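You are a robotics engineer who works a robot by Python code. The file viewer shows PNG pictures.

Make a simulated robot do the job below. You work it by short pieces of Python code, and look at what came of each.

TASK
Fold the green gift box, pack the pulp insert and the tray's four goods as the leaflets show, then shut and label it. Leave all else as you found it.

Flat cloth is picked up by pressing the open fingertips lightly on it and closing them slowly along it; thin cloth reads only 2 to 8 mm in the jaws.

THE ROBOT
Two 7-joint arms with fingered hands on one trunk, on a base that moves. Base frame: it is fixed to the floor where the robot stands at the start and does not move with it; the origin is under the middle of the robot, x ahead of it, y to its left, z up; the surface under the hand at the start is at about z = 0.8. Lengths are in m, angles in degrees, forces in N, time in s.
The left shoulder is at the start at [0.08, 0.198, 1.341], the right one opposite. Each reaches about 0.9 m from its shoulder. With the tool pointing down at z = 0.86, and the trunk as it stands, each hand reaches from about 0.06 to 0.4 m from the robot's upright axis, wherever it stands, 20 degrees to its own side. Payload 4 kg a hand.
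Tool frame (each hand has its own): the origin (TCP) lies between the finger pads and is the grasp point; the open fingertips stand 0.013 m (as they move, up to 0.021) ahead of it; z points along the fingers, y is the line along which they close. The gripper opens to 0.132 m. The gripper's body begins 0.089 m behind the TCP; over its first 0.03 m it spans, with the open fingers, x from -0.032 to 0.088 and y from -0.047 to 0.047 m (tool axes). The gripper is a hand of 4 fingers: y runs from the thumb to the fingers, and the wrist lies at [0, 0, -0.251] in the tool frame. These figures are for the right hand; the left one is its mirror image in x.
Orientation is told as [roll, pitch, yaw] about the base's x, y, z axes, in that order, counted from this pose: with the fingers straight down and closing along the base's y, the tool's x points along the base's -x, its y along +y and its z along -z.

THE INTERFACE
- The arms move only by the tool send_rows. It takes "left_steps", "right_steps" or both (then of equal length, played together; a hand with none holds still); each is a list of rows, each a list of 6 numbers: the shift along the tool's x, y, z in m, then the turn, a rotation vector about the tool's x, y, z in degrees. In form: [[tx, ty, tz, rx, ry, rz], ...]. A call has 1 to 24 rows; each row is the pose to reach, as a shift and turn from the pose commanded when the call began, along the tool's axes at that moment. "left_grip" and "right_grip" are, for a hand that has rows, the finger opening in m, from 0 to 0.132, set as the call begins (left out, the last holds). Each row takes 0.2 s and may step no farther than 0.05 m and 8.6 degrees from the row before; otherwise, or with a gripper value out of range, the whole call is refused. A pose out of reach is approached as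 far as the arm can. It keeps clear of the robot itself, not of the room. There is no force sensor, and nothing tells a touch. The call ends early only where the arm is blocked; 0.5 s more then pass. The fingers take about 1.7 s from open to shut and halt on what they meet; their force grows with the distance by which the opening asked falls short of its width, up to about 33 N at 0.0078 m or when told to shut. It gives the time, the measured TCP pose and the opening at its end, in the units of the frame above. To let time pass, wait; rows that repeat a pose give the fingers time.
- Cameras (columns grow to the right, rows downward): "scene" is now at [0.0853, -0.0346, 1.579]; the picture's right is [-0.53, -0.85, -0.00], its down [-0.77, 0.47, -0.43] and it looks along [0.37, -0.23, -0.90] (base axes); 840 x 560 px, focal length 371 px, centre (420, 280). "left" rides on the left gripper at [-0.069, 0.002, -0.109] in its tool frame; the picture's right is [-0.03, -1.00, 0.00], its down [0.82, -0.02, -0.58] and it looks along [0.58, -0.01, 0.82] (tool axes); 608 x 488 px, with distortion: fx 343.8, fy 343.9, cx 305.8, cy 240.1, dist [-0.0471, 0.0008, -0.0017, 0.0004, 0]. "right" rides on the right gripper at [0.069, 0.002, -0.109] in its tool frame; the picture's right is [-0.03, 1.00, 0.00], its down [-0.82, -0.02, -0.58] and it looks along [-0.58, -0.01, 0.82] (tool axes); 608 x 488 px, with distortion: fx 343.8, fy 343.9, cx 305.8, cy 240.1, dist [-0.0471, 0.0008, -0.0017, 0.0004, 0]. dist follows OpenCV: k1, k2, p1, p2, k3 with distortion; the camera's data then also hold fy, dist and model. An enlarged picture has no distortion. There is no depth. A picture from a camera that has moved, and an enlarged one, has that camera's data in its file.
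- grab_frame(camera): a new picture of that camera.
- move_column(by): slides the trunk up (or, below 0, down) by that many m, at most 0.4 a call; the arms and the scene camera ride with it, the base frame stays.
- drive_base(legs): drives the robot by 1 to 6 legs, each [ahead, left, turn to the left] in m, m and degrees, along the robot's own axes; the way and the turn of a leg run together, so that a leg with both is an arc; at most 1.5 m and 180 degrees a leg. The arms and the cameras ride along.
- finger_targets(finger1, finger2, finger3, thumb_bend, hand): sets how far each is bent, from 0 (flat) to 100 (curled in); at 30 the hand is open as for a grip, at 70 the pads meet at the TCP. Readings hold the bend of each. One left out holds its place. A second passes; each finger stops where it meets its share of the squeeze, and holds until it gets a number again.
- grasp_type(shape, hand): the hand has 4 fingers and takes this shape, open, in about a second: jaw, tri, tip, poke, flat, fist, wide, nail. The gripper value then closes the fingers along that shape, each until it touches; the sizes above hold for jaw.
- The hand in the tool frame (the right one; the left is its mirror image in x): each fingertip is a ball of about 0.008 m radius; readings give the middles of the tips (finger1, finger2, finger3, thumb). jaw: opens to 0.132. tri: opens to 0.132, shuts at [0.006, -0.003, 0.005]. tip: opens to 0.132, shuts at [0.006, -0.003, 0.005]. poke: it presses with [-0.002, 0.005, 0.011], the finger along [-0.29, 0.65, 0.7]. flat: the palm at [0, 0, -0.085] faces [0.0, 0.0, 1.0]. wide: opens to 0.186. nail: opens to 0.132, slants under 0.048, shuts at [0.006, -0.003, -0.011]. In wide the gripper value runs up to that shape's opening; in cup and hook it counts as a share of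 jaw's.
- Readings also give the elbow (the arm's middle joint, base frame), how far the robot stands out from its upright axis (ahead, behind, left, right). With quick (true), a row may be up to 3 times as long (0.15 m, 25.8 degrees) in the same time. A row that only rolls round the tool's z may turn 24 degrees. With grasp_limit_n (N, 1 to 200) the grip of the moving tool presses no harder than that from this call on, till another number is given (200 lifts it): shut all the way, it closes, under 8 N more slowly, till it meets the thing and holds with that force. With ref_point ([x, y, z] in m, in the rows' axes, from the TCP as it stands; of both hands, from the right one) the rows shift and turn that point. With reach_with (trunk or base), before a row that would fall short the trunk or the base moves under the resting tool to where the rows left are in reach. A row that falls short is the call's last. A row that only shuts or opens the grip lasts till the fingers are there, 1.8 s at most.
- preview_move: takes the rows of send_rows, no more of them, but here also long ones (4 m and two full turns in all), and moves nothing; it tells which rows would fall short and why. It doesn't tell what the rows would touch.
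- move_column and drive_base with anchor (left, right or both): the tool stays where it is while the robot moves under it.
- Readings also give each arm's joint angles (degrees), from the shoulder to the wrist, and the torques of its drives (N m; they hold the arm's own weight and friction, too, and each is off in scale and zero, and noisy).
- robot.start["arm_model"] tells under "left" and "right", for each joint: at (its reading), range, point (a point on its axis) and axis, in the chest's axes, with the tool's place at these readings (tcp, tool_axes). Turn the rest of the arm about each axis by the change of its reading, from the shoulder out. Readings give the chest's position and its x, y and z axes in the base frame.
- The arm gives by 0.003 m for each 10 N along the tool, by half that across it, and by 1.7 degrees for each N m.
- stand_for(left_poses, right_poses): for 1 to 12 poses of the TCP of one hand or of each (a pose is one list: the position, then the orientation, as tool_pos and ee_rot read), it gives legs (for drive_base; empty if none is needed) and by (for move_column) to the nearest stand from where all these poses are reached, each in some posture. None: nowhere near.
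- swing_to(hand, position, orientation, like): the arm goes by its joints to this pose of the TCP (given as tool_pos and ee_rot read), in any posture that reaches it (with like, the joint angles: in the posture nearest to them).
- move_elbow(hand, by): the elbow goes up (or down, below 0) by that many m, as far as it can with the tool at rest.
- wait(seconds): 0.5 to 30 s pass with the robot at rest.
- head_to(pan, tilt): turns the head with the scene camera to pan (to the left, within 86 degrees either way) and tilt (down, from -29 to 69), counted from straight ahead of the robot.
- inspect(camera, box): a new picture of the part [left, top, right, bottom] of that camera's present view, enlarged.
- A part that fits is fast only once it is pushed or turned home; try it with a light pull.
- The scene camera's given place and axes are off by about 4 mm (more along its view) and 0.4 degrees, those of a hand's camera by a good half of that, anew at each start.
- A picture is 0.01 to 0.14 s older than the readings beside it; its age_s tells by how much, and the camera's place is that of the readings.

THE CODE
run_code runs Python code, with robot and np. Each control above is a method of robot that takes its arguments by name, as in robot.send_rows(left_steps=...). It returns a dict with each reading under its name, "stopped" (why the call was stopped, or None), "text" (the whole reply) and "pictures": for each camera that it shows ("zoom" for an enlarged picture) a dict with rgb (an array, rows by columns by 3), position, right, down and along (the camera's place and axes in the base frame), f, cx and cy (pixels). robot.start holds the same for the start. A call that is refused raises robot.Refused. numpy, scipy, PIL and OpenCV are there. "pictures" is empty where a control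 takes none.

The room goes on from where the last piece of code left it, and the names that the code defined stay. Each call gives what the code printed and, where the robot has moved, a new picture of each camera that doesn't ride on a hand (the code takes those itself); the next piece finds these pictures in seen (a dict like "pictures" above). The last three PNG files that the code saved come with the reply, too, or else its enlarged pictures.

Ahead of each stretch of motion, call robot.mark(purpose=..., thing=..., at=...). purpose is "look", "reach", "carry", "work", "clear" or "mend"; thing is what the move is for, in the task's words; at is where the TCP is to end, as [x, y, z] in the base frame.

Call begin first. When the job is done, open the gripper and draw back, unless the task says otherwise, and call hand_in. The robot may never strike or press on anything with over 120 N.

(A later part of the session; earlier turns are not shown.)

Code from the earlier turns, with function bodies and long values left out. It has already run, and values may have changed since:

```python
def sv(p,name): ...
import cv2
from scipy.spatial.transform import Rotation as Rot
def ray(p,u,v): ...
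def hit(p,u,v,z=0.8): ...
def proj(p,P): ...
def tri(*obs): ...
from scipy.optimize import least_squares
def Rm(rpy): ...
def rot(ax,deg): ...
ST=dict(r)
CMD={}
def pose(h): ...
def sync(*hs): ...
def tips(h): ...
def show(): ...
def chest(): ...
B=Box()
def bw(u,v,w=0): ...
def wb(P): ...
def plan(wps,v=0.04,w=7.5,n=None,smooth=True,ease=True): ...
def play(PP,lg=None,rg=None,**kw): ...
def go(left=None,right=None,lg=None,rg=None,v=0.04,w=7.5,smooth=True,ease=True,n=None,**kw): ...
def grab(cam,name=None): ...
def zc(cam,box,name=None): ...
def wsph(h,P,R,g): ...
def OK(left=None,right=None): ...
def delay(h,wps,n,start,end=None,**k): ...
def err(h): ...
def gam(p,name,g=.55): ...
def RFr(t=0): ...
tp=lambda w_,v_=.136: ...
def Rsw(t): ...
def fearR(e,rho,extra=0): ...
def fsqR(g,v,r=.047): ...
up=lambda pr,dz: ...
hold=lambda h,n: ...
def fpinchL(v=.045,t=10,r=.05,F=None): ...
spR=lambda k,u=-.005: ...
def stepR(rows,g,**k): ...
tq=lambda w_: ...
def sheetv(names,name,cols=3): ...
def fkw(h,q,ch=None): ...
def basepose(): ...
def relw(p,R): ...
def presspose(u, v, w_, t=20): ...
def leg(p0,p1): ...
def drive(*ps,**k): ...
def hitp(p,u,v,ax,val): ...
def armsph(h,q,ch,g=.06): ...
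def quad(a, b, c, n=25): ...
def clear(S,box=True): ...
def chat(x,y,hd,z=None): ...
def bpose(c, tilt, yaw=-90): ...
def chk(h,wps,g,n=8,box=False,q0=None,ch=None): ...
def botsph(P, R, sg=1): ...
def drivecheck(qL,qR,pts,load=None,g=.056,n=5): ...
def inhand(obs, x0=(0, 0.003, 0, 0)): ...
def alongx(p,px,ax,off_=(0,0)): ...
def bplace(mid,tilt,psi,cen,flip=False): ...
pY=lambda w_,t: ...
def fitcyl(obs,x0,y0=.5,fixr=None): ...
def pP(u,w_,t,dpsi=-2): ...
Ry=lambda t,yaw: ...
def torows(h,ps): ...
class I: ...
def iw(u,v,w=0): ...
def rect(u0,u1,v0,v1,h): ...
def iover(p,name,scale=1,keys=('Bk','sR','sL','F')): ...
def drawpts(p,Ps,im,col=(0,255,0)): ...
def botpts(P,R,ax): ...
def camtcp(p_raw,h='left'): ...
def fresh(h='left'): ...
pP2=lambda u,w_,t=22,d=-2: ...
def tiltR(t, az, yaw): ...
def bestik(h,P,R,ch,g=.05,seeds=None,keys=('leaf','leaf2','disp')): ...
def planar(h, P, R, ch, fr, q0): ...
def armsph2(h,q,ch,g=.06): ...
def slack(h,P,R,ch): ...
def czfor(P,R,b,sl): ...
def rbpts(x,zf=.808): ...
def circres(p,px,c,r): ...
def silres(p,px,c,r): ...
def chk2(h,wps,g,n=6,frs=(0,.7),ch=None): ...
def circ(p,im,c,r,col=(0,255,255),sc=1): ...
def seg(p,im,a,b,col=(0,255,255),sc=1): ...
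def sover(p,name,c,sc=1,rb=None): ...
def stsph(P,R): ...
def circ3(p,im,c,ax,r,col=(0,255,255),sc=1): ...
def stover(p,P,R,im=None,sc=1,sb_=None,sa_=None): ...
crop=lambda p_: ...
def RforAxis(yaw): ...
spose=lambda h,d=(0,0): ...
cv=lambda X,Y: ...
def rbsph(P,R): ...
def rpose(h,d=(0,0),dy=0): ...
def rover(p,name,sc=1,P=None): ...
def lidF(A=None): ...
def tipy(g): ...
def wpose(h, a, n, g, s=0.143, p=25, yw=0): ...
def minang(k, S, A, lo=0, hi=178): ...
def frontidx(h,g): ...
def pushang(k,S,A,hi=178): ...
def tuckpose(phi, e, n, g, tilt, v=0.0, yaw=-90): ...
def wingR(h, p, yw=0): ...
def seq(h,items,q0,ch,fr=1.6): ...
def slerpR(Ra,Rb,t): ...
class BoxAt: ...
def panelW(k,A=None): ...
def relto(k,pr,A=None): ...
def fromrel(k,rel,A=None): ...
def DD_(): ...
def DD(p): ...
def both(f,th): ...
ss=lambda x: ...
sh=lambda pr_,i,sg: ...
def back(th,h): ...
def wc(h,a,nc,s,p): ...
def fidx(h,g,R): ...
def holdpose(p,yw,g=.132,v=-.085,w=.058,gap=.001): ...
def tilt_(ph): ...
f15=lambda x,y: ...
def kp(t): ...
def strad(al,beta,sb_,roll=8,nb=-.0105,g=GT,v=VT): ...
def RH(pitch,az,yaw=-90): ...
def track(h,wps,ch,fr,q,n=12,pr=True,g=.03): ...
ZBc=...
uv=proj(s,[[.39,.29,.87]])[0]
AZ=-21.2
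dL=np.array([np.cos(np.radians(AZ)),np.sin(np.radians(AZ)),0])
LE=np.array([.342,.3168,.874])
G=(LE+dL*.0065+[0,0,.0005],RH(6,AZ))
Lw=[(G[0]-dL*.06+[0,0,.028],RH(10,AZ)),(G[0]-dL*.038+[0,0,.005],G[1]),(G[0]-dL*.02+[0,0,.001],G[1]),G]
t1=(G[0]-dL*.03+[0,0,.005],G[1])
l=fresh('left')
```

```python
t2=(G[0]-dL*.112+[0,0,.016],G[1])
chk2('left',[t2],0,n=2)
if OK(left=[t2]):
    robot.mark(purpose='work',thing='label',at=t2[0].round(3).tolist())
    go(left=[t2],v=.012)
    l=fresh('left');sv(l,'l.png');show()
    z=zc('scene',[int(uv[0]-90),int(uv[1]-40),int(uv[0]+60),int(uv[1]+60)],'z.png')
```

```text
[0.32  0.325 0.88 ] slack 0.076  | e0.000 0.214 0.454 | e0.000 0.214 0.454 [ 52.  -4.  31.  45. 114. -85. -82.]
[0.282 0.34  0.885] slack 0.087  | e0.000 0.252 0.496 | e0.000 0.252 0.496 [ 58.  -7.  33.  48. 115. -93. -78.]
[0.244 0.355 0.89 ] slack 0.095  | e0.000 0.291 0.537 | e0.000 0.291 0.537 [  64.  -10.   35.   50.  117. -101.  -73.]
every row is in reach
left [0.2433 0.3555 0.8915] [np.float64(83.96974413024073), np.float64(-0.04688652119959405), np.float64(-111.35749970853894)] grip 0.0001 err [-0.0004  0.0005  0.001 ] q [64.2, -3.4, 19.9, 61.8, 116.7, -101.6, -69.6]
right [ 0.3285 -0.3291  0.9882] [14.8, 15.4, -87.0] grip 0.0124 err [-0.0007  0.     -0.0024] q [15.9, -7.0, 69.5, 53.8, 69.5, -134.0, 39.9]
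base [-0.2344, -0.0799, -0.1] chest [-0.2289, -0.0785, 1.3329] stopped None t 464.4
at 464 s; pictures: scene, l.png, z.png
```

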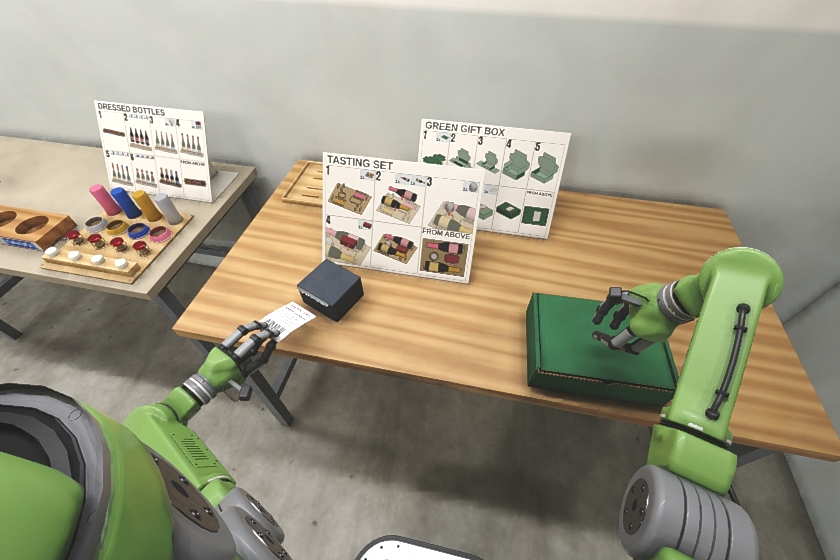

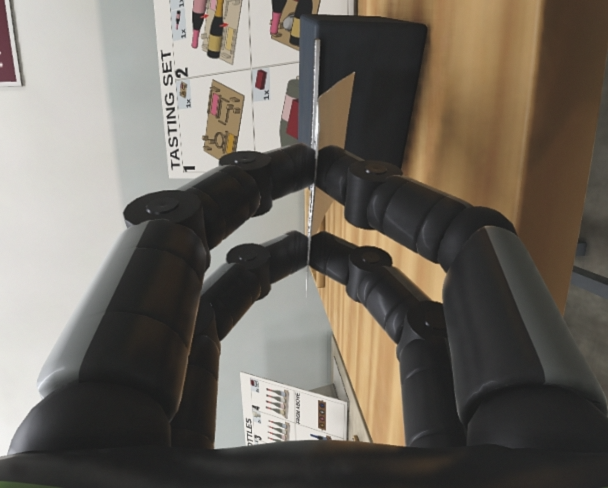

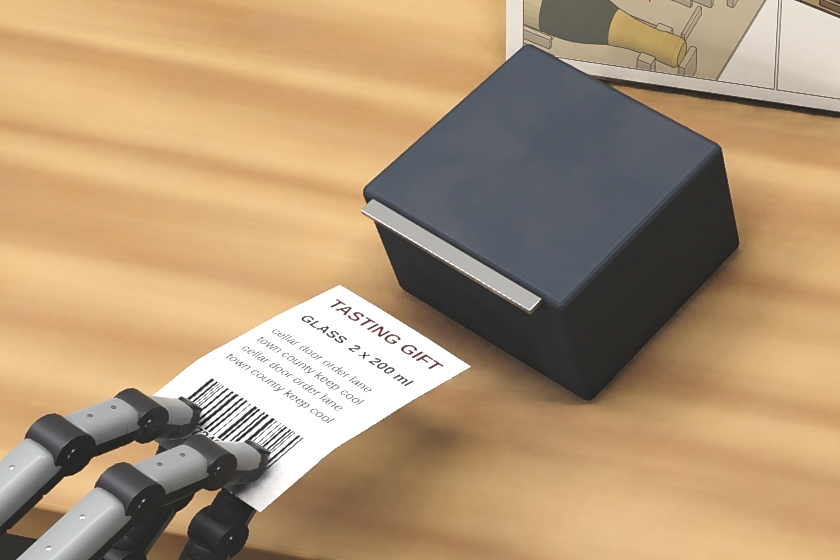

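```python
ZD3=z;ZLd=zc('left',[250,55,400,175],'zl.png');ZLe=zc('left',[230,160,410,304],'zl2.png')
uvl=proj(grab('scene'),[pose('left')[0]+dL*.05])[0]
ZD4=zc('scene',[int(uvl[0]-45),int(uvl[1]-30),int(uvl[0]+45),int(uvl[1]+30)],'z.png')
```

```text
at 464 s; pictures: zl.png, zl2.png, z.png
```

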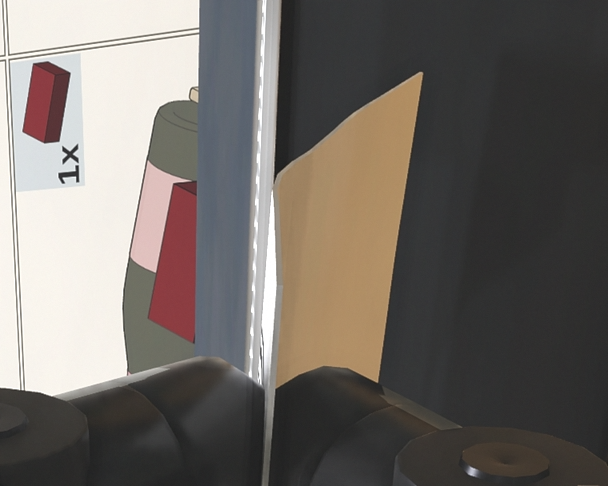

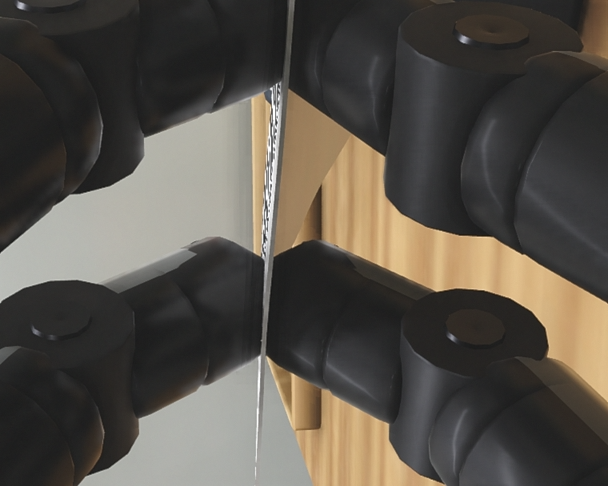

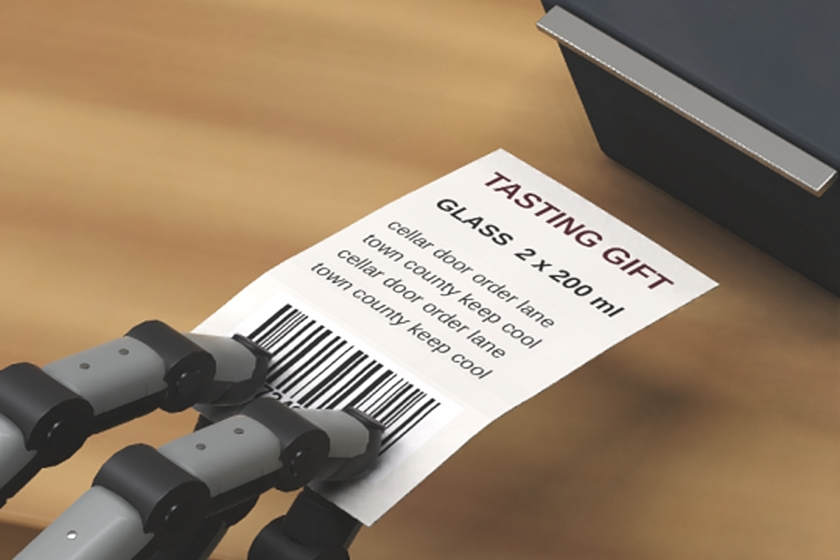

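```python
P,R=pose('left')
for nm,a,b in(('farR',(719,284),(422,73)),('hingeR',(490,422),(277,183)),('nearR',(368,525),(281,287))):
    X,e=tri((ZD4,*a),(ZLd,*b));print(nm,X.round(4),e,((X-P)@R).round(4))
    if nm=='farR': zf=X[2]
    if nm=='hingeR': zh=X[2]
X=hit(ZD4,501,148,zf);print('farL',X.round(4),((X-P)@R).round(4))
X=hit(ZD4,267,273,zh);print('hingeL',X.round(4),((X-P)@R).round(4))
print(ST['left_fingertips'])
```

```text
farR [0.3266 0.2852 0.8545] [0.0008, 0.0008] [-0.0351 -0.026   0.1065]
hingeR [0.2599 0.3094 0.8848] [0.0011, 0.0011] [-0.0368 -0.0033  0.0328]
nearR [0.2253 0.3222 0.8897] [0.0006, 0.0006] [-0.0375 -0.0023 -0.0044]
farL [0.3554 0.3572 0.8545] [ 0.0425 -0.0259  0.1071]
hingeL [0.2885 0.3801 0.8848] [ 0.0394 -0.0032  0.0336]
[[-0.0181, 0.0042, 0.006], [0.0188, 0.0052, 0.0055], [0.0177, -0.0048, 0.0046], [-0.019, -0.0076, 0.0039]]
at 464 s; pictures: none, as the robot has not moved
```

```python
WL=.0850   # lid top above B.c
UC,VC=0.,-.020
def Lpose(theta,phi,dh=0.,du=0.,dv=0.):
    # far edge on its place, far strips at slope phi, hand pitched theta
    R=RH(theta,B.psi);th,ph=np.radians([theta,phi])
    H=bw(UC+.057-.076*np.cos(ph)+du,VC+dv,WL+.076*np.sin(ph)+dh)
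    return H-R@np.array([.002,-.002,.033]),R
Rv=Rm([0,0,-90+B.psi])
def Rpose(u,h,R=None,v=None):
    R=Rv if R is None else R
    return bw(UC+u,VC if v is None else v,WL+.0085+h)-R@np.array([0,0,.005]),R
print(B.psi,Lpose(22,38)[0],Lpose(45,3)[0],Rpose(.038,0)[0])
qL=np.array(ST['left_joint angles'],float);qR=np.array(ST['right_joint angles'],float)
def gap(SA,SB): return round(float((np.linalg.norm(SA[:,None,:3]-SB[None,:,:3],axis=2)-SA[:,None,3]-SB[None,:,3]).min()),3)
for b in[(-.17,-.36,0),(-.19,-.40,0),(-.2,-.36,0),(-.17,-.44,0),(-.2,-.44,0)]:
    ch=chat(*b);print(b)
    for fr in(.3,.8):
        a,e=planar('left',*Lpose(45,3),ch,fr,np.array([-35,-20,50,80,0,-40,40.]));a2,e3=planar('left',*Lpose(22,38),ch,fr,a)
        c,e2=planar('right',*Rpose(.038,0),ch,fr,qR)
        print('  ',a2.round(0),a.round(0),c.round(0),'e %.3f %.3f %.3f'%(e,e2,e3),'gap',gap(armsph2('left',a,ch,0),armsph2('right',c,ch,.012)),'slack %.3f'%slack('right',*Rpose(.038,0),ch))
for th,ph in((22,38),(30,25),(38,12),(45,3)):
    S=wsph('left',*Lpose(th,ph),0.);print(th,ph,'low',(S[:,2]-S[:,3]).min()-B.c[2]-WL)
```

```text
2.6592447326407327 [ 0.3523 -0.3847  0.9485] [ 0.3443 -0.385   0.9162] [ 0.4229 -0.3794  0.901 ]
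(-0.17, -0.36, 0)
   [-48. -18.  28.  93. -36. -71.  80.] [-42. -11.  28.  94.  -3. -93.  70.] [ -19.   32.   17.   56.   49. -133.   65.] e 0.000 0.000 0.000 gap -0.04 slack 0.071
   [-48. -33.  57.  71. -41. -66.  86.] [-42. -27.  58.  72.  -7. -84.  71.] [ -19.   26.   33.   41.   45. -126.   61.] e 0.000 0.000 0.000 gap -0.035 slack 0.071
(-0.19, -0.4, 0)
   [-40. -21.  28.  95. -34. -63.  72.] [-35. -13.  29.  96.  -0. -89.  62.] [ -22.   42.   13.   44.   42. -123.   62.] e 0.000 0.000 0.000 gap -0.019 slack 0.040
   [-40. -37.  58.  73. -40. -58.  78.] [-35. -29.  59.  74.  -5. -80.  62.] [ -22.   38.   26.   32.   40. -118.   59.] e 0.000 0.000 0.000 gap -0.013 slack 0.040
(-0.2, -0.36, 0)
   [-44. -14.  27.  89. -35. -67.  76.] [-39.  -7.  27.  90.  -2. -90.  66.] [ -18.   40.   14.   46.   43. -124.   59.] e 0.000 0.000 0.000 gap -0.036 slack 0.044
   [-44. -28.  55.  68. -41. -62.  82.] [-39. -21.  55.  69.  -6. -82.  67.] [ -18.   36.   27.   33.   40. -119.   56.] e 0.000 0.000 0.000 gap -0.029 slack 0.044
(-0.17, -0.44, 0)
   [-36. -29.  30. 100. -33. -59.  69.] [-30. -21.  31. 102.   1. -87.  57.] [ -27.   41.   13.   45.   43. -123.   67.] e 0.000 0.000 0.000 gap -0.003 slack 0.042
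   [-36. -47.  62.  77. -41. -53.  76.] [-30. -39.  63.  79.  -4. -76.  58.] [ -27.   37.   26.   33.   40. -118.   64.] e 0.000 0.000 0.000 gap 0.002 slack 0.042
(-0.2, -0.44, 0)
   [-33. -24.  29.  97. -31. -56.  64.] [-28. -16.  29.  98.   3. -85.  55.] [ -25.   52.    9.   31.   37. -112.   59.] e 0.000 0.000 0.000 gap 0.006 slack 0.016
   [-33. -41.  60.  75. -38. -50.  71.] [-28. -32.  60.  75.  -2. -76.  55.] [ -25.   50.   17.   21.   35. -108.   57.] e 0.000 0.000 0.000 gap 0.012 slack 0.016
22 38 low 0.03138018083361856
30 25 low 0.028942073356053324
38 12 low 0.02011957602729071
45 3 low 0.011387435251161107
at 464 s; pictures: none, as the robot has not moved
```

```python
def Rlean(a,t=0): return rot('z',B.psi)@rot('x',a)@Ry(t,-90)
def Rpose2(u,h,a,t=0,v=None):
    R=Rlean(a,t);return bw(UC+u,VC if v is None else v,WL+.0085+h)-R@np.array([-.018,0,.005]),R
for b in[(-.17,-.40,0),(-.18,-.42,0),(-.17,-.44,0)]:
    ch=chat(*b);print(b)
    for fr in(.3,.8):
        a,e=planar('left',*Lpose(45,3),ch,fr,np.array([-35,-20,50,80,0,-40,40.]))
        c,e2=planar('right',*Rpose2(.038,0,24),ch,fr,qR)
        print('  ',a.round(0),c.round(0),'e %.3f %.3f'%(e,e2),'gap',gap(armsph2('left',a,ch,0),armsph2('right',c,ch,.012)),'slack %.3f'%slack('right',*Rpose2(.038,0,24),ch))
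BP=(-.18,-.42,0.)
hov=Lpose(22,38,dh=.04);hrel=(hov[0]-np.array([BP[0],BP[1],0]),hov[1]);print(hrel[0])
Lw=[(np.array([.245,.33,.945]),RH(8,-19)),(np.array([.30,.17,.985]),RH(15,-9)),relw(*hrel)]
chk2('left',Lw,0,n=8);print(OK(left=Lw))
ch=chest();a=track('left',[CMD['left']]+Lw,ch,.5,qL,pr=False);print(gap(armsph2('left',a,ch,0),armsph2('right',qR,ch,.012)))
```

```text
(-0.17, -0.4, 0)
   [-37. -17.  30.  98.  -1. -90.  64.] [ -14.   30.   17.   57.   66. -122.   58.] e 0.000 0.000 gap 0.012 slack 0.076
   [-37. -33.  61.  76.  -6. -81.  65.] [ -14.   23.   34.   43.   62. -116.   53.] e 0.000 0.000 gap 0.012 slack 0.076
(-0.18, -0.42, 0)
   [-33. -17.  30.  99.   0. -88.  60.] [ -16.   33.   16.   52.   63. -117.   56.] e 0.000 0.000 gap 0.012 slack 0.062
   [-33. -34.  61.  76.  -4. -78.  60.] [ -16.   28.   31.   39.   60. -112.   52.] e 0.000 0.000 gap 0.012 slack 0.062
(-0.17, -0.44, 0)
   [-30. -21.  31. 102.   1. -87.  57.] [ -18.   32.   16.   54.   62. -117.   58.] e 0.000 0.000 gap 0.012 slack 0.065
   [-30. -39.  63.  79.  -4. -76.  58.] [ -18.   27.   32.   40.   60. -112.   54.] e 0.000 0.000 gap 0.012 slack 0.065
[0.5323 0.0353 0.9885]
[0.244 0.355 0.89 ] slack 0.094  | e0.000 0.291 0.537 | e0.000 0.291 0.537 [  64.   -9.   35.   50.  117. -101.  -73.]
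[0.245 0.331 0.944] slack 0.160  | e0.000 0.309 0.539 | e0.000 0.309 0.539 [ 62. -23.  45.  64. 112. -96. -64.]
[0.258 0.291 0.964] slack 0.209  | e0.000 0.308 0.520 | e0.000 0.308 0.520 [ 55. -34.  51.  73. 103. -84. -62.]
[0.283 0.236 0.978] slack 0.249  | e0.000 0.294 0.491 | e0.000 0.294 0.491 [ 42. -44.  56.  80.  91. -65. -61.]
[0.3   0.179 0.985] slack 0.278  | e0.000 0.285 0.472 | e0.000 0.285 0.472 [ 26. -52.  60.  85.  74. -45. -54.]
[0.3   0.125 0.986] slack 0.298  | e0.000 0.287 0.471 | e0.000 0.287 0.471 [  9. -58.  62.  89.  45. -29. -32.]
[0.3   0.07  0.988] slack 0.304  | e0.000 0.289 0.473 | e0.000 0.289 0.473 [ -9. -58.  63.  90.  -7. -27.  22.]
[0.299 0.013 0.988] slack 0.295  | e0.000 0.291 0.475 | e0.000 0.291 0.475 [-26. -52.  62.  88. -31. -44.  56.]
[ 0.298 -0.045  0.989] slack 0.272  | e0.000 0.293 0.476 | e0.000 0.293 0.476 [-39. -42.  59.  84. -34. -62.  72.]
every row is in reach
True
0.153
at 464 s; pictures: scene
```

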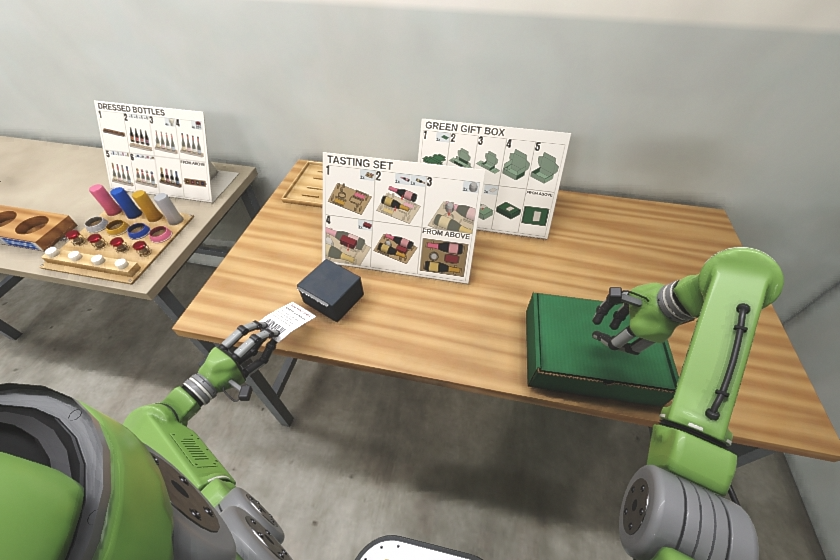

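```python
Lw=[(np.array([.255,.338,.945]),RH(9,-19)),(np.array([.325,.25,.988]),RH(17,-13)),(np.array([.37,.11,.99]),RH(24,-4)),relw(*hrel)]
chk2('left',Lw,0,n=8)
if OK(left=Lw):
    robot.mark(purpose='carry',thing='label',at=Lpose(45,3)[0].round(3).tolist())
    r=go(left=Lw,v=.032,w=5);show()
    l=fresh('left');sv(l,'l.png')
    if not r['stopped']: drivecheck(np.array(ST['left_joint angles']),np.array(ST['right_joint angles']),[BP],g=0)
```

```text
[0.244 0.355 0.89 ] slack 0.094  | e0.000 0.291 0.537 | e0.000 0.291 0.537 [  64.   -9.   35.   50.  117. -101.  -73.]
[0.256 0.336 0.947] slack 0.160  | e0.000 0.300 0.531 | e0.000 0.300 0.531 [ 60. -21.  45.  64. 109. -94. -62.]
[0.29  0.298 0.976] slack 0.208  | e0.000 0.286 0.497 | e0.000 0.286 0.497 [ 50. -30.  51.  73.  96. -80. -56.]
[0.326 0.248 0.988] slack 0.240  | e0.000 0.262 0.458 | e0.000 0.262 0.458 [ 37. -35.  55.  79.  80. -65. -48.]
[0.351 0.193 0.989] slack 0.258  | e0.000 0.243 0.428 | e0.000 0.243 0.428 [ 23. -39.  57.  82.  59. -51. -35.]
[0.368 0.133 0.99 ] slack 0.266  | e0.000 0.230 0.412 | e0.000 0.230 0.412 [  7. -39.  58.  83.  30. -44.  -9.]
[0.366 0.074 0.99 ] slack 0.269  | e0.000 0.234 0.415 | e0.000 0.234 0.415 [ -7. -39.  59.  84.   4. -43.  19.]
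[0.341 0.015 0.989] slack 0.273  | e0.000 0.256 0.437 | e0.000 0.256 0.437 [-22. -41.  59.  84. -19. -48.  47.]
[ 0.298 -0.045  0.989] slack 0.272  | e0.000 0.293 0.476 | e0.000 0.293 0.476 [-39. -42.  59.  84. -34. -62.  72.]
every row is in reach
left [ 0.2984 -0.0468  0.9895] [68.1, 0.2, -87.8] grip 0.0001 err [ 0.0004 -0.0013  0.001 ] q [-38.9, -33.0, 42.5, 96.8, -30.2, -65.2, 67.8]
right [ 0.3284 -0.3302  0.9876] [14.8, 15.4, -87.0] grip 0.0124 err [-0.0008 -0.0011 -0.003 ] q [15.9, -6.9, 69.5, 53.8, 69.5, -134.0, 39.9]
base [-0.2344, -0.0799, -0.1] chest [-0.2281, -0.081, 1.3329] stopped None t 468.6
(-0.18, -0.42, 0.0) {'Lbox': 0.069, 'Rbox': 0.081}
at 469 s; pictures: scene, l.png
```

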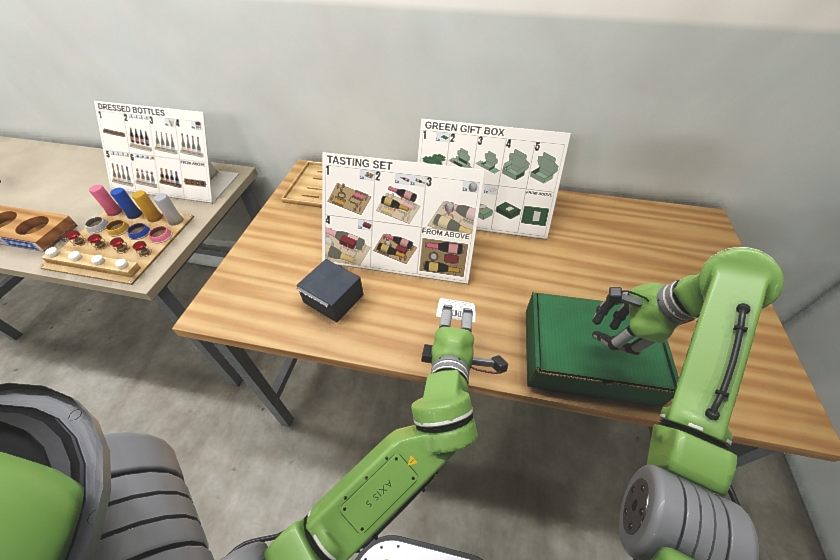

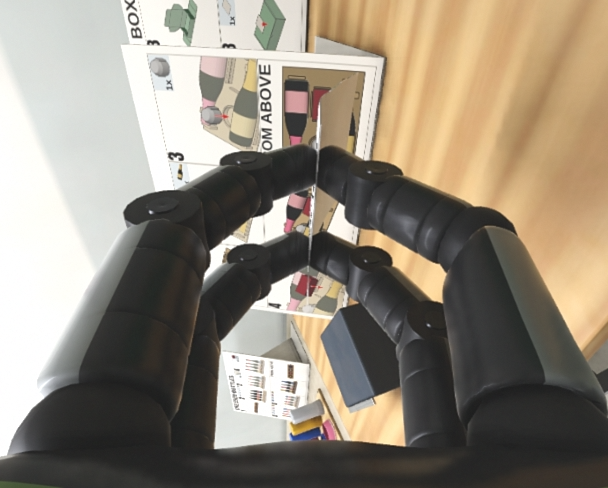

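```python
robot.mark(purpose='carry',thing='label',at=Lpose(45,3)[0].round(3).tolist())
r=drive(BP);sync();show()
l=fresh('left');sv(l,'l.png');PLf=l;rr=fresh('right');sv(rr,'r.png');PRf=rr
s=grab('scene');uvb=proj(s,[bw(0,0,.085)])[0];BZ=[int(uvb[0]-105),int(uvb[1]-70),int(uvb[0]+105),int(uvb[1]+70)]
ZP1=zc('scene',BZ,'z.png')
```

```text
left [ 0.3526 -0.3902  0.9901] [68.1, 0.3, -87.3] grip 0.0001 err [0. 0. 0.] q [-38.9, -33.0, 42.5, 96.9, -30.4, -65.7, 68.3]
right [ 0.3831 -0.6738  0.9882] [14.9, 15.6, -87.2] grip 0.0124 err [0. 0. 0.] q [15.7, -7.2, 69.7, 54.0, 69.5, -134.1, 40.1]
base [-0.1761, -0.4222, -0.4] chest [-0.1755, -0.4271, 1.3318] stopped None t 470.8
at 471 s; pictures: scene, l.png, r.png, z.png
```

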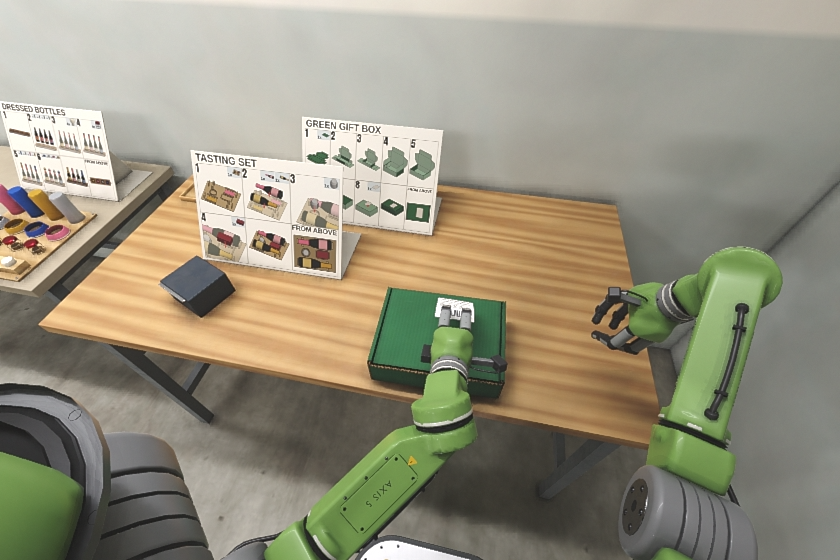

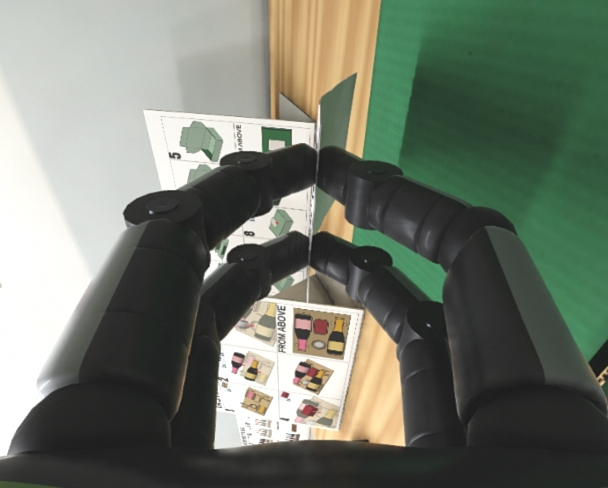

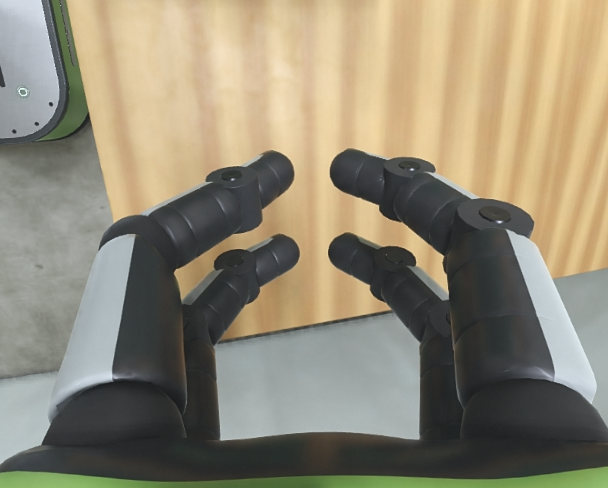

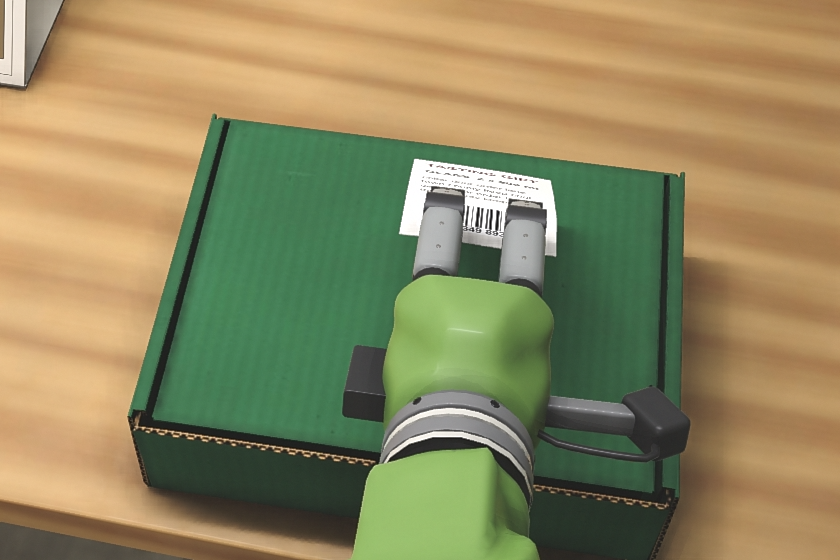

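```python
lidc=[(230,121),(665,174),(657,491),(154,419)];lid0=[(241,120),(588,164),(595,436),(192,376)]
for a,b in zip(lidc,lid0):
    X,e=tri((ZP1,*a),(ZBc,*b));print(wb(X).round(4),e,wb(hit(ZP1,*a,B.c[2]+WL)).round(4),wb(hit(ZBc,*b,B.c[2]+WL)).round(4))
Hm=cv2.getPerspectiveTransform(np.float32([(281,231),(568,268),(543,487),(261,450)]),np.float32([(.102,.1305),(.102,-.1305),(-.1,-.1305),(-.1,.1305)]))
q=cv2.perspectiveTransform(np.float32([[(399,296),(481,307),(467,429),(386,418)]]),Hm)[0];print(q,q.mean(0))
ZLf=zc('left',[270,55,420,175],'zl.png');ul=proj(s,[pose('left')[0]+[.03,0,-.02]])[0]
ZP2=zc('scene',[int(ul[0]-36),int(ul[1]-24),int(ul[0]+36),int(ul[1]+24)],'z.png')
```

```text
[0.1019 0.1309 0.079 ] [0.0003, 0.0003] [0.0973 0.1293 0.085 ] [0.0977 0.1302 0.085 ]
[ 0.0993 -0.1316  0.081 ] [0.0001, 0.0001] [ 0.0963 -0.1312  0.085 ] [ 0.0966 -0.1306  0.085 ]
[-0.0971 -0.132   0.0697] [0.0008, 0.0008] [-0.1041 -0.1304  0.085 ] [-0.1033 -0.1278  0.085 ]
[-0.1003  0.1295  0.0784] [0.0001, 0.0001] [-0.1036  0.1279  0.085 ] [-0.1029  0.1286  0.085 ]
[[ 0.0573  0.0185]
 [ 0.0569 -0.0564]
 [-0.0557 -0.0556]
 [-0.0553  0.0191]] [ 0.0008 -0.0186]
at 471 s; pictures: zl.png, z.png
```

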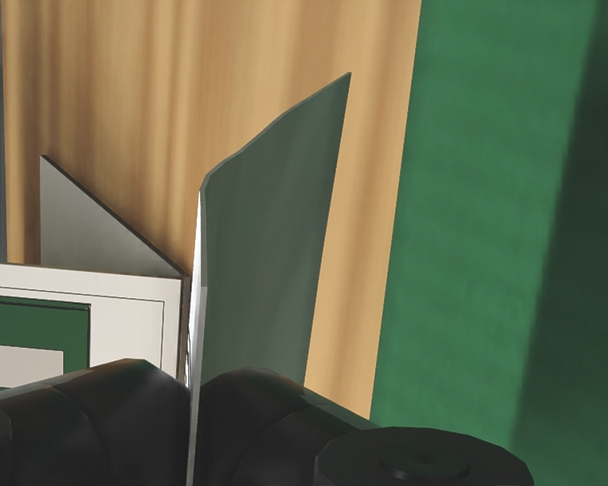

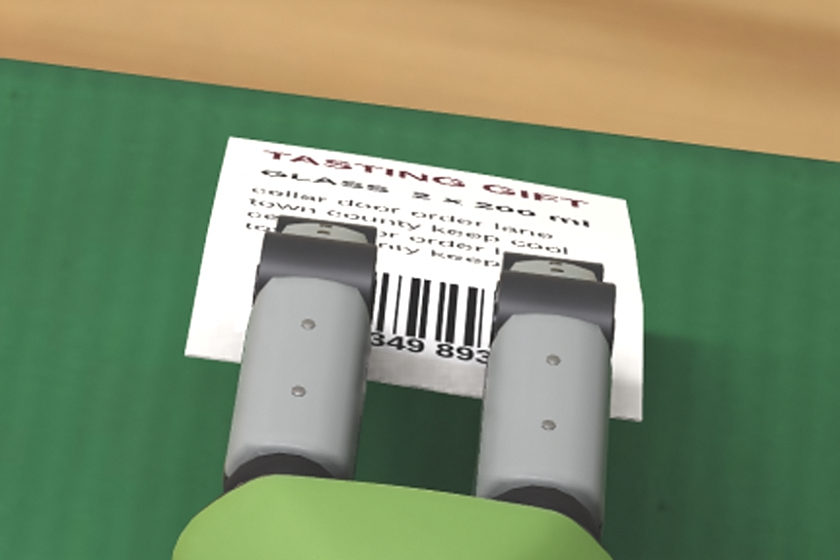

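```python
P,R=pose('left')
for nm,a,b in(('farR',(626,200),(350,73)),('hingeR',(643,300),(202,186)),('nearR',(641,421),(205,288))):
    X,e=tri((ZP2,*a),(ZLf,*b));print(nm,wb(X).round(4),e,((X-P)@R).round(4))
    if nm=='farR': zf=X[2]
    if nm=='nearR': zn=X[2]
X=hit(ZP2,230,136,zf);print('farL',wb(X).round(4),((X-P)@R).round(4))
X=hit(ZP2,185,355,zn);print('nearL',wb(X).round(4),((X-P)@R).round(4))
# back edge of the lid: plane through the scene camera and the edge, cut by hand-camera rays
o,d1=ray(ZP2,0,58);_,d2=ray(ZP2,839,161);n=np.cross(d1,d2)
for p_,pt in((ZLf,(421,2)),(ZLf,(371,415)),(PLf,(379,2)),(PLf,(362,250))):
    o2,d=ray(p_,*pt);X=o2+d*((o-o2)@n)/(d@n);print('back edge',wb(X).round(4))
print(wb(P))
```

```text
farR [ 0.0525 -0.0627  0.1225] [0.0007, 0.0007] [-0.0355 -0.0264  0.1051]
hingeR [-0.0061 -0.0642  0.1715] [0.0011, 0.0011] [-0.0367 -0.0029  0.0324]
nearR [-0.041  -0.0652  0.1864] [0.0004, 0.0004] [-0.0376 -0.0022 -0.0055]
farL [0.0568 0.0127 0.1225] [ 0.04   -0.0252  0.1092]
nearL [-0.039   0.0103  0.1864] [ 0.0379 -0.0018 -0.0035]
back edge [ 0.1004 -0.0643  0.0818]
back edge [0.1012 0.0128 0.0814]
back edge [ 0.0985 -0.0962  0.0841]
back edge [0.1237 0.1334 0.0536]
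[-0.0351 -0.0276  0.1866]
at 471 s; pictures: none, as the robot has not moved
```

```python
ZLg=zc('left',[255,225,355,305],'zl.png')
```

```text
at 471 s; pictures: zl.png
```

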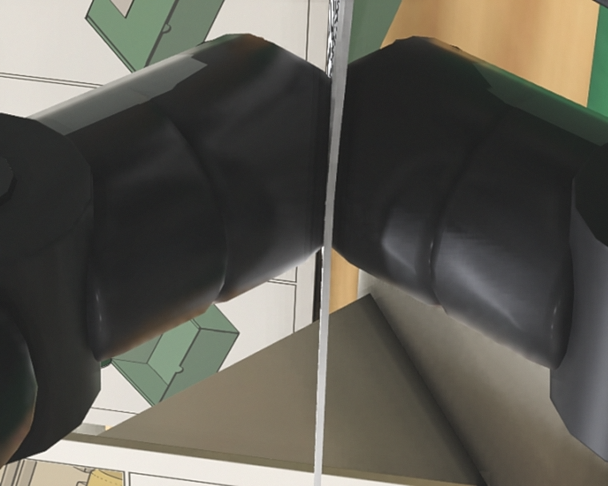

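```python
o,d1=ray(ZLf,205,288);_,d2=ray(ZLg,318,480);n=np.cross(d1,d2)
for pt in((641,421),(185,355)):
    o2,d=ray(ZP2,*pt);X=o2+d*((o-o2)@n)/(d@n);print(wb(X).round(4),((X-P)@R).round(4))
# rigid 3-strip fit
def labpts(x):
    R0=Rot.from_rotvec(x[3:6]).as_matrix();L=.038;Wd=.038
    prof=[np.array([0,0,0.]),np.array([0,0,L])]
    prof.append(prof[-1]+L*np.array([0,-np.sin(x[6]),np.cos(x[6])]));prof.append(prof[-1]+L*np.array([0,-np.sin(x[6]+x[7]),np.cos(x[6]+x[7])]))
    return {(i,s_):P+R@(x[:3]+R0@(prof[i]+[s_*Wd,0,0])) for i in range(4) for s_ in(-1,1)}
def res(x):
    Q=labpts(x);o_=[]
    for p_,k,pt,sc in((ZP2,(3,-1),(626,200),5),(ZP2,(3,1),(230,136),5),(ZP2,(0,-1),(641,421),5),(ZP2,(0,1),(185,355),5),(ZLf,(3,-1),(350,73),9),(ZLf,(1,-1),(202,186),14),(ZLf,(0,-1),(205,288),14)):
        o_+=list((proj(p_,[Q[k]+(x[8:11] if p_ is ZP2 else 0)])[0]-pt)/sc)
    e=Q[(0,1)]-o;o_.append(1000*(e@n)/np.linalg.norm(n));o_+=list(x[8:11]*400);o_.append((x[7]-.07)*10)
    return np.array(o_)
sol=least_squares(res,np.r_[0,0,-.005,0,0,0,.28,.07,0,0,0]);x=sol.x;print(x[:3].round(4),np.degrees(x[3:8]).round(1),x[8:].round(4),sol.fun.round(1))
LX=x.copy();print({k:wb(v).round(4) for k,v in labpts(x).items()})
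```

```text
[-0.0403 -0.0656  0.1858] [-0.038  -0.0024 -0.0046]
[-0.0403  0.0102  0.1884] [ 0.0378 -0.0005 -0.0055]
[ 0.0011 -0.0015 -0.0057] [ 1.   0.6  1.9 14.5  3.9] [ 0.0005 -0.0012  0.0003] [ 0.  -0.4 -0.2  0.7  0.1  0.2 -0.1 -0.4 -0.4 -0.1  0.1 -0.6  0.4  0.3  0.2  0.2 -0.5  0.1 -0. ]
{(0, -1): array([-0.0411, -0.0644,  0.1857]), (0, 1): array([-0.0408,  0.0115,  0.1889]), (1, -1): array([-0.0061, -0.0639,  0.1709]), (1, 1): array([-0.0058,  0.012 ,  0.174 ]), (2, -1): array([ 0.0241, -0.0631,  0.1478]), (2, 1): array([0.0243, 0.0129, 0.1509]), (3, -1): array([ 0.0526, -0.0621,  0.1227]), (3, 1): array([0.0528, 0.0138, 0.1258])}
at 471 s; pictures: none, as the robot has not moved
```

```python
WL=.083;UC,VC=-.0005,-.0194
R0=Rot.from_rotvec(LX[3:6]).as_matrix();H0=LX[:3]+R0@np.array([0,0,.038])
def Lpose(theta,phi,dh=0.,du=0.,dv=0.):
    R=RH(theta,B.psi)@R0.T;ph=np.radians(phi)
    H=bw(UC+.057-.076*np.cos(ph)+du,VC+dv,WL+.0005+.076*np.sin(ph)+dh)
    return H-R@H0,R
Lw=[Lpose(23,39.5,dh=.015),Lpose(23,39.5,dh=.002),Lpose(27.5,30),Lpose(33,20),Lpose(39,10),Lpose(44,2.8)]
Rh=Rpose2(.042,.03,24,v=VC-.015)
Rw=[(np.array([.42,-.55,.985]),slerpR(CMD['right'][1],Rh[1],.55)),(Rh[0]+[0,-.035,.025],Rh[1]),Rh]
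print([wb(w[0]).round(4) for w in Lw])
pl=plan([CMD['left']]+Lw,v=.008,w=2.2);n=len(pl);pr=plan([CMD['right']]+Rw,v=.03,w=5,n=n);print(n,len(pr))
qL=np.array(ST['left_joint angles'],float);qR=np.array(ST['right_joint angles'],float);ch=chest()
for i in range(0,n,2):
    qL,e=planar('left',*pl[i],ch,.45,qL);qR,e2=planar('right',*pr[i],ch,.8,qR)
    S=wsph('left',*pl[i],0.);print(i,gap(armsph2('left',qL,ch,0),armsph2('right',qR,ch,.012)),'low %.4f'%((S[:,2]-S[:,3]).min()-B.c[2]-WL),end=' | ')
if OK(left=Lw,right=Rw) and n==len(pr):
    robot.mark(purpose='carry',thing='label',at=Lw[-1][0].round(3).tolist())
    r=play({'left':pl,'right':pr})
    l=fresh('left');sv(l,'l.png');rr=fresh('right');sv(rr,'r.png');show()
    ZP3=zc('scene',BZ,'z.png')
```

```text
[array([-0.0312, -0.0205,  0.161 ]), array([-0.0312, -0.0205,  0.148 ]), array([-0.0372, -0.0205,  0.1379]), array([-0.0411, -0.0205,  0.1285]), array([-0.0424, -0.0205,  0.1183]), array([-0.0415, -0.0205,  0.1108])]
16 16
0 0.15 low 0.0714 | 2 0.145 low 0.0562 | 4 0.136 low 0.0404 | 6 0.121 low 0.0309 | 8 0.09 low 0.0275 | 10 0.064 low 0.0231 | 12 0.045 low 0.0178 | 14 0.031 low 0.0114 | every row is in reach
left [ 0.341  -0.3818  0.9119] [np.float64(46.914904717577), np.float64(-2.0507963266604), np.float64(-86.47154893532077)] grip 0.0001 err [-0.0025  0.0018 -0.0015] q [-32.6, -30.6, 47.4, 89.2, -4.5, -79.0, 61.6]
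right [ 0.4231 -0.3773  0.937 ] [np.float64(-0.0007084735152883296), np.float64(23.726460974615396), np.float64(-87.2924613370029)] grip 0.0124 err [-0.0033  0.0019  0.0011] q [-15.1, 23.0, 47.7, 28.5, 61.0, -114.3, 52.5]
base [-0.1761, -0.4222, -0.4] chest [-0.1759, -0.4197, 1.3305] stopped None t 474.8
at 475 s; pictures: scene, l.png, r.png, z.png
```

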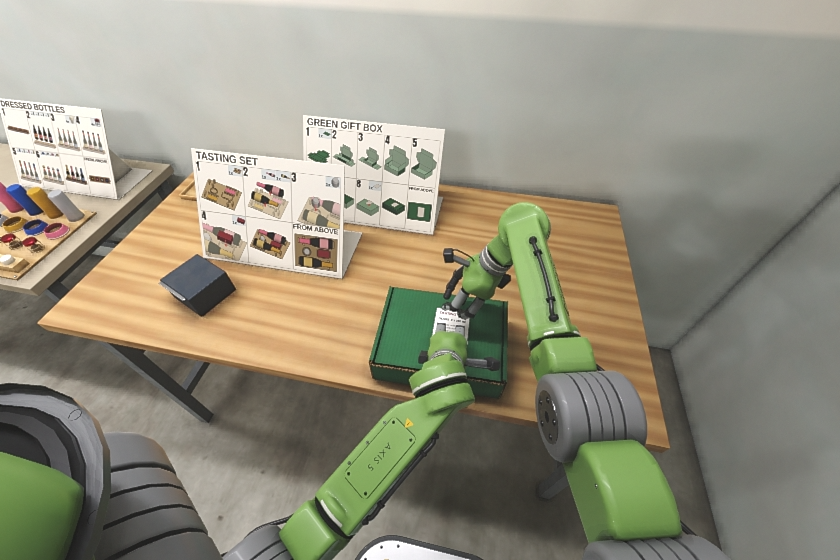

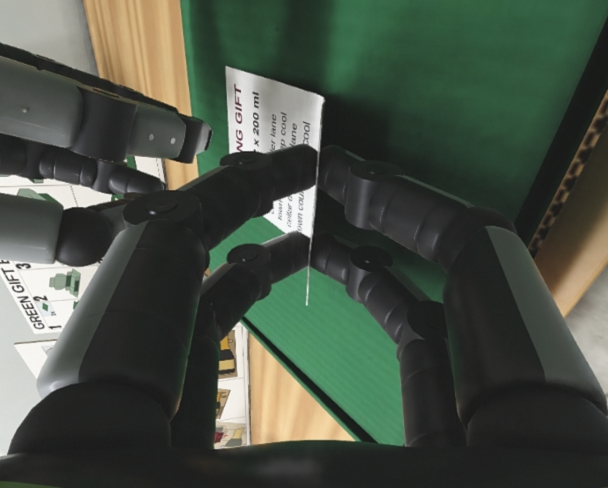

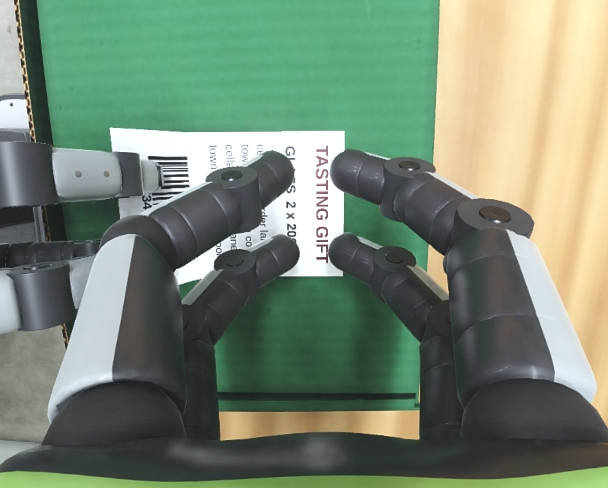

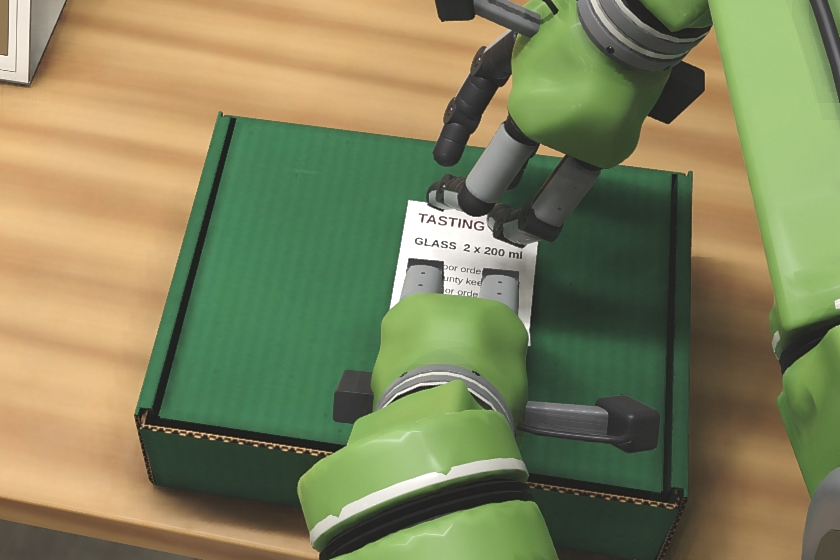

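```python
zl_=B.c[2]+WL
print('scene lid',[wb(hit(ZP3,*a,zl_)).round(4)[:2] for a in((235,117),(672,173),(663,490),(159,417))])
print('scene label',[wb(hit(ZP3,*a,zl_+.001)).round(4)[:2] for a in((408,200),(391,309),(538,241),(529,345))])
print('R cam label',[wb(hit(rr,*a,zl_+.001)).round(4)[:2] for a in((344,131),(343,277),(186,132))],'back edge',[wb(hit(rr,*a,zl_)).round(4)[:2] for a in((439,2),(434,160),(417,392))],'right edge',[wb(hit(rr,*a,zl_)).round(4)[:2] for a in((220,393),(414,392))])
print('L cam',[wb(hit(l,*a,zl_+.001)).round(4)[:2] for a in((225,66),)],tri((rr,343,277),(l,225,66)),tri((rr,344,131),(ZP3,408,200)))
print(wb(tri((rr,343,277),(l,225,66))[0]),wb(tri((rr,344,131),(ZP3,408,200))[0]))
print(np.array([wb(t) for t in tips('right')]).round(4))
```

```text
scene lid [array([0.0999, 0.1306]), array([ 0.0977, -0.1311]), array([-0.1029, -0.1293]), array([-0.1025,  0.1293])]
scene label [array([0.0539, 0.0192]), array([-0.0201,  0.0191]), array([ 0.0369, -0.0569]), array([-0.031 , -0.0569])]
R cam label [array([0.0541, 0.0214]), array([ 0.0534, -0.0551]), array([-0.026 ,  0.0231])] back edge [array([0.1002, 0.0807]), array([0.1004, 0.0063]), array([ 0.0979, -0.1285])] right edge [array([-0.0203, -0.1272]), array([ 0.0961, -0.1285])]
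L cam [array([ 0.05  , -0.0572])] (array([ 0.4403, -0.4148,  0.884 ]), [0.0003, 0.0003]) (array([ 0.437 , -0.3384,  0.8866]), [0.0011, 0.0011])
[ 0.0538 -0.0562  0.0815] [0.054  0.0203 0.0841]
[[ 0.0524  0.0008  0.1372]
 [ 0.0518 -0.0325  0.1229]
 [ 0.0238 -0.0322  0.1229]
 [ 0.0241  0.0001  0.137 ]]
at 475 s; pictures: none, as the robot has not moved
```

```python
Rp_=Rpose2(.040,-.006,24)
print(gap(wsph('left',*CMD['left'],0),wsph('right',*Rp_,.012)))
Rw=[Rpose2(.040,.012,24,v=VC-.002),Rp_]
if OK(right=Rw):
    robot.mark(purpose='work',thing='label',at=Rp_[0].round(3).tolist())
    r=go(right=Rw,v=.009)
    l=fresh('left');sv(l,'l.png');rr=fresh('right');sv(rr,'r.png');show()
    ZP4=zc('scene',BZ,'z.png');print(np.array([wb(t) for t in tips('right')]).round(4));print(ST['right_fingertips'])
```

```text
0.014
every row is in reach
left [ 0.3413 -0.3808  0.9128] [np.float64(47.132055542572395), np.float64(-1.994225252571847), np.float64(-86.36680064406005)] grip 0.0001 err [-0.0022  0.0028 -0.0005] q [-32.5, -30.3, 47.3, 88.9, -4.6, -78.8, 61.6]
right [ 0.4229 -0.3612  0.9066] [np.float64(0.3726801918913512), np.float64(23.68445915844184), np.float64(-87.13297853699154)] grip 0.0129 err [-0.0008  0.0031  0.0067] q [-16.8, 25.1, 42.0, 28.0, 57.4, -108.0, 49.1]
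base [-0.1761, -0.4223, -0.4] chest [-0.1763, -0.4206, 1.3288] stopped None t 476.3
[[ 0.0529  0.0168  0.1069]
 [ 0.0523 -0.016   0.0923]
 [ 0.0244 -0.0162  0.0925]
 [ 0.0246  0.0161  0.1065]]
[[0.0182, 0.0141, 0.005], [-0.0177, 0.0134, 0.0052], [-0.0177, -0.0145, 0.0048], [0.0175, -0.0142, 0.0049]]
at 476 s; pictures: scene, l.png, r.png, z.png
```

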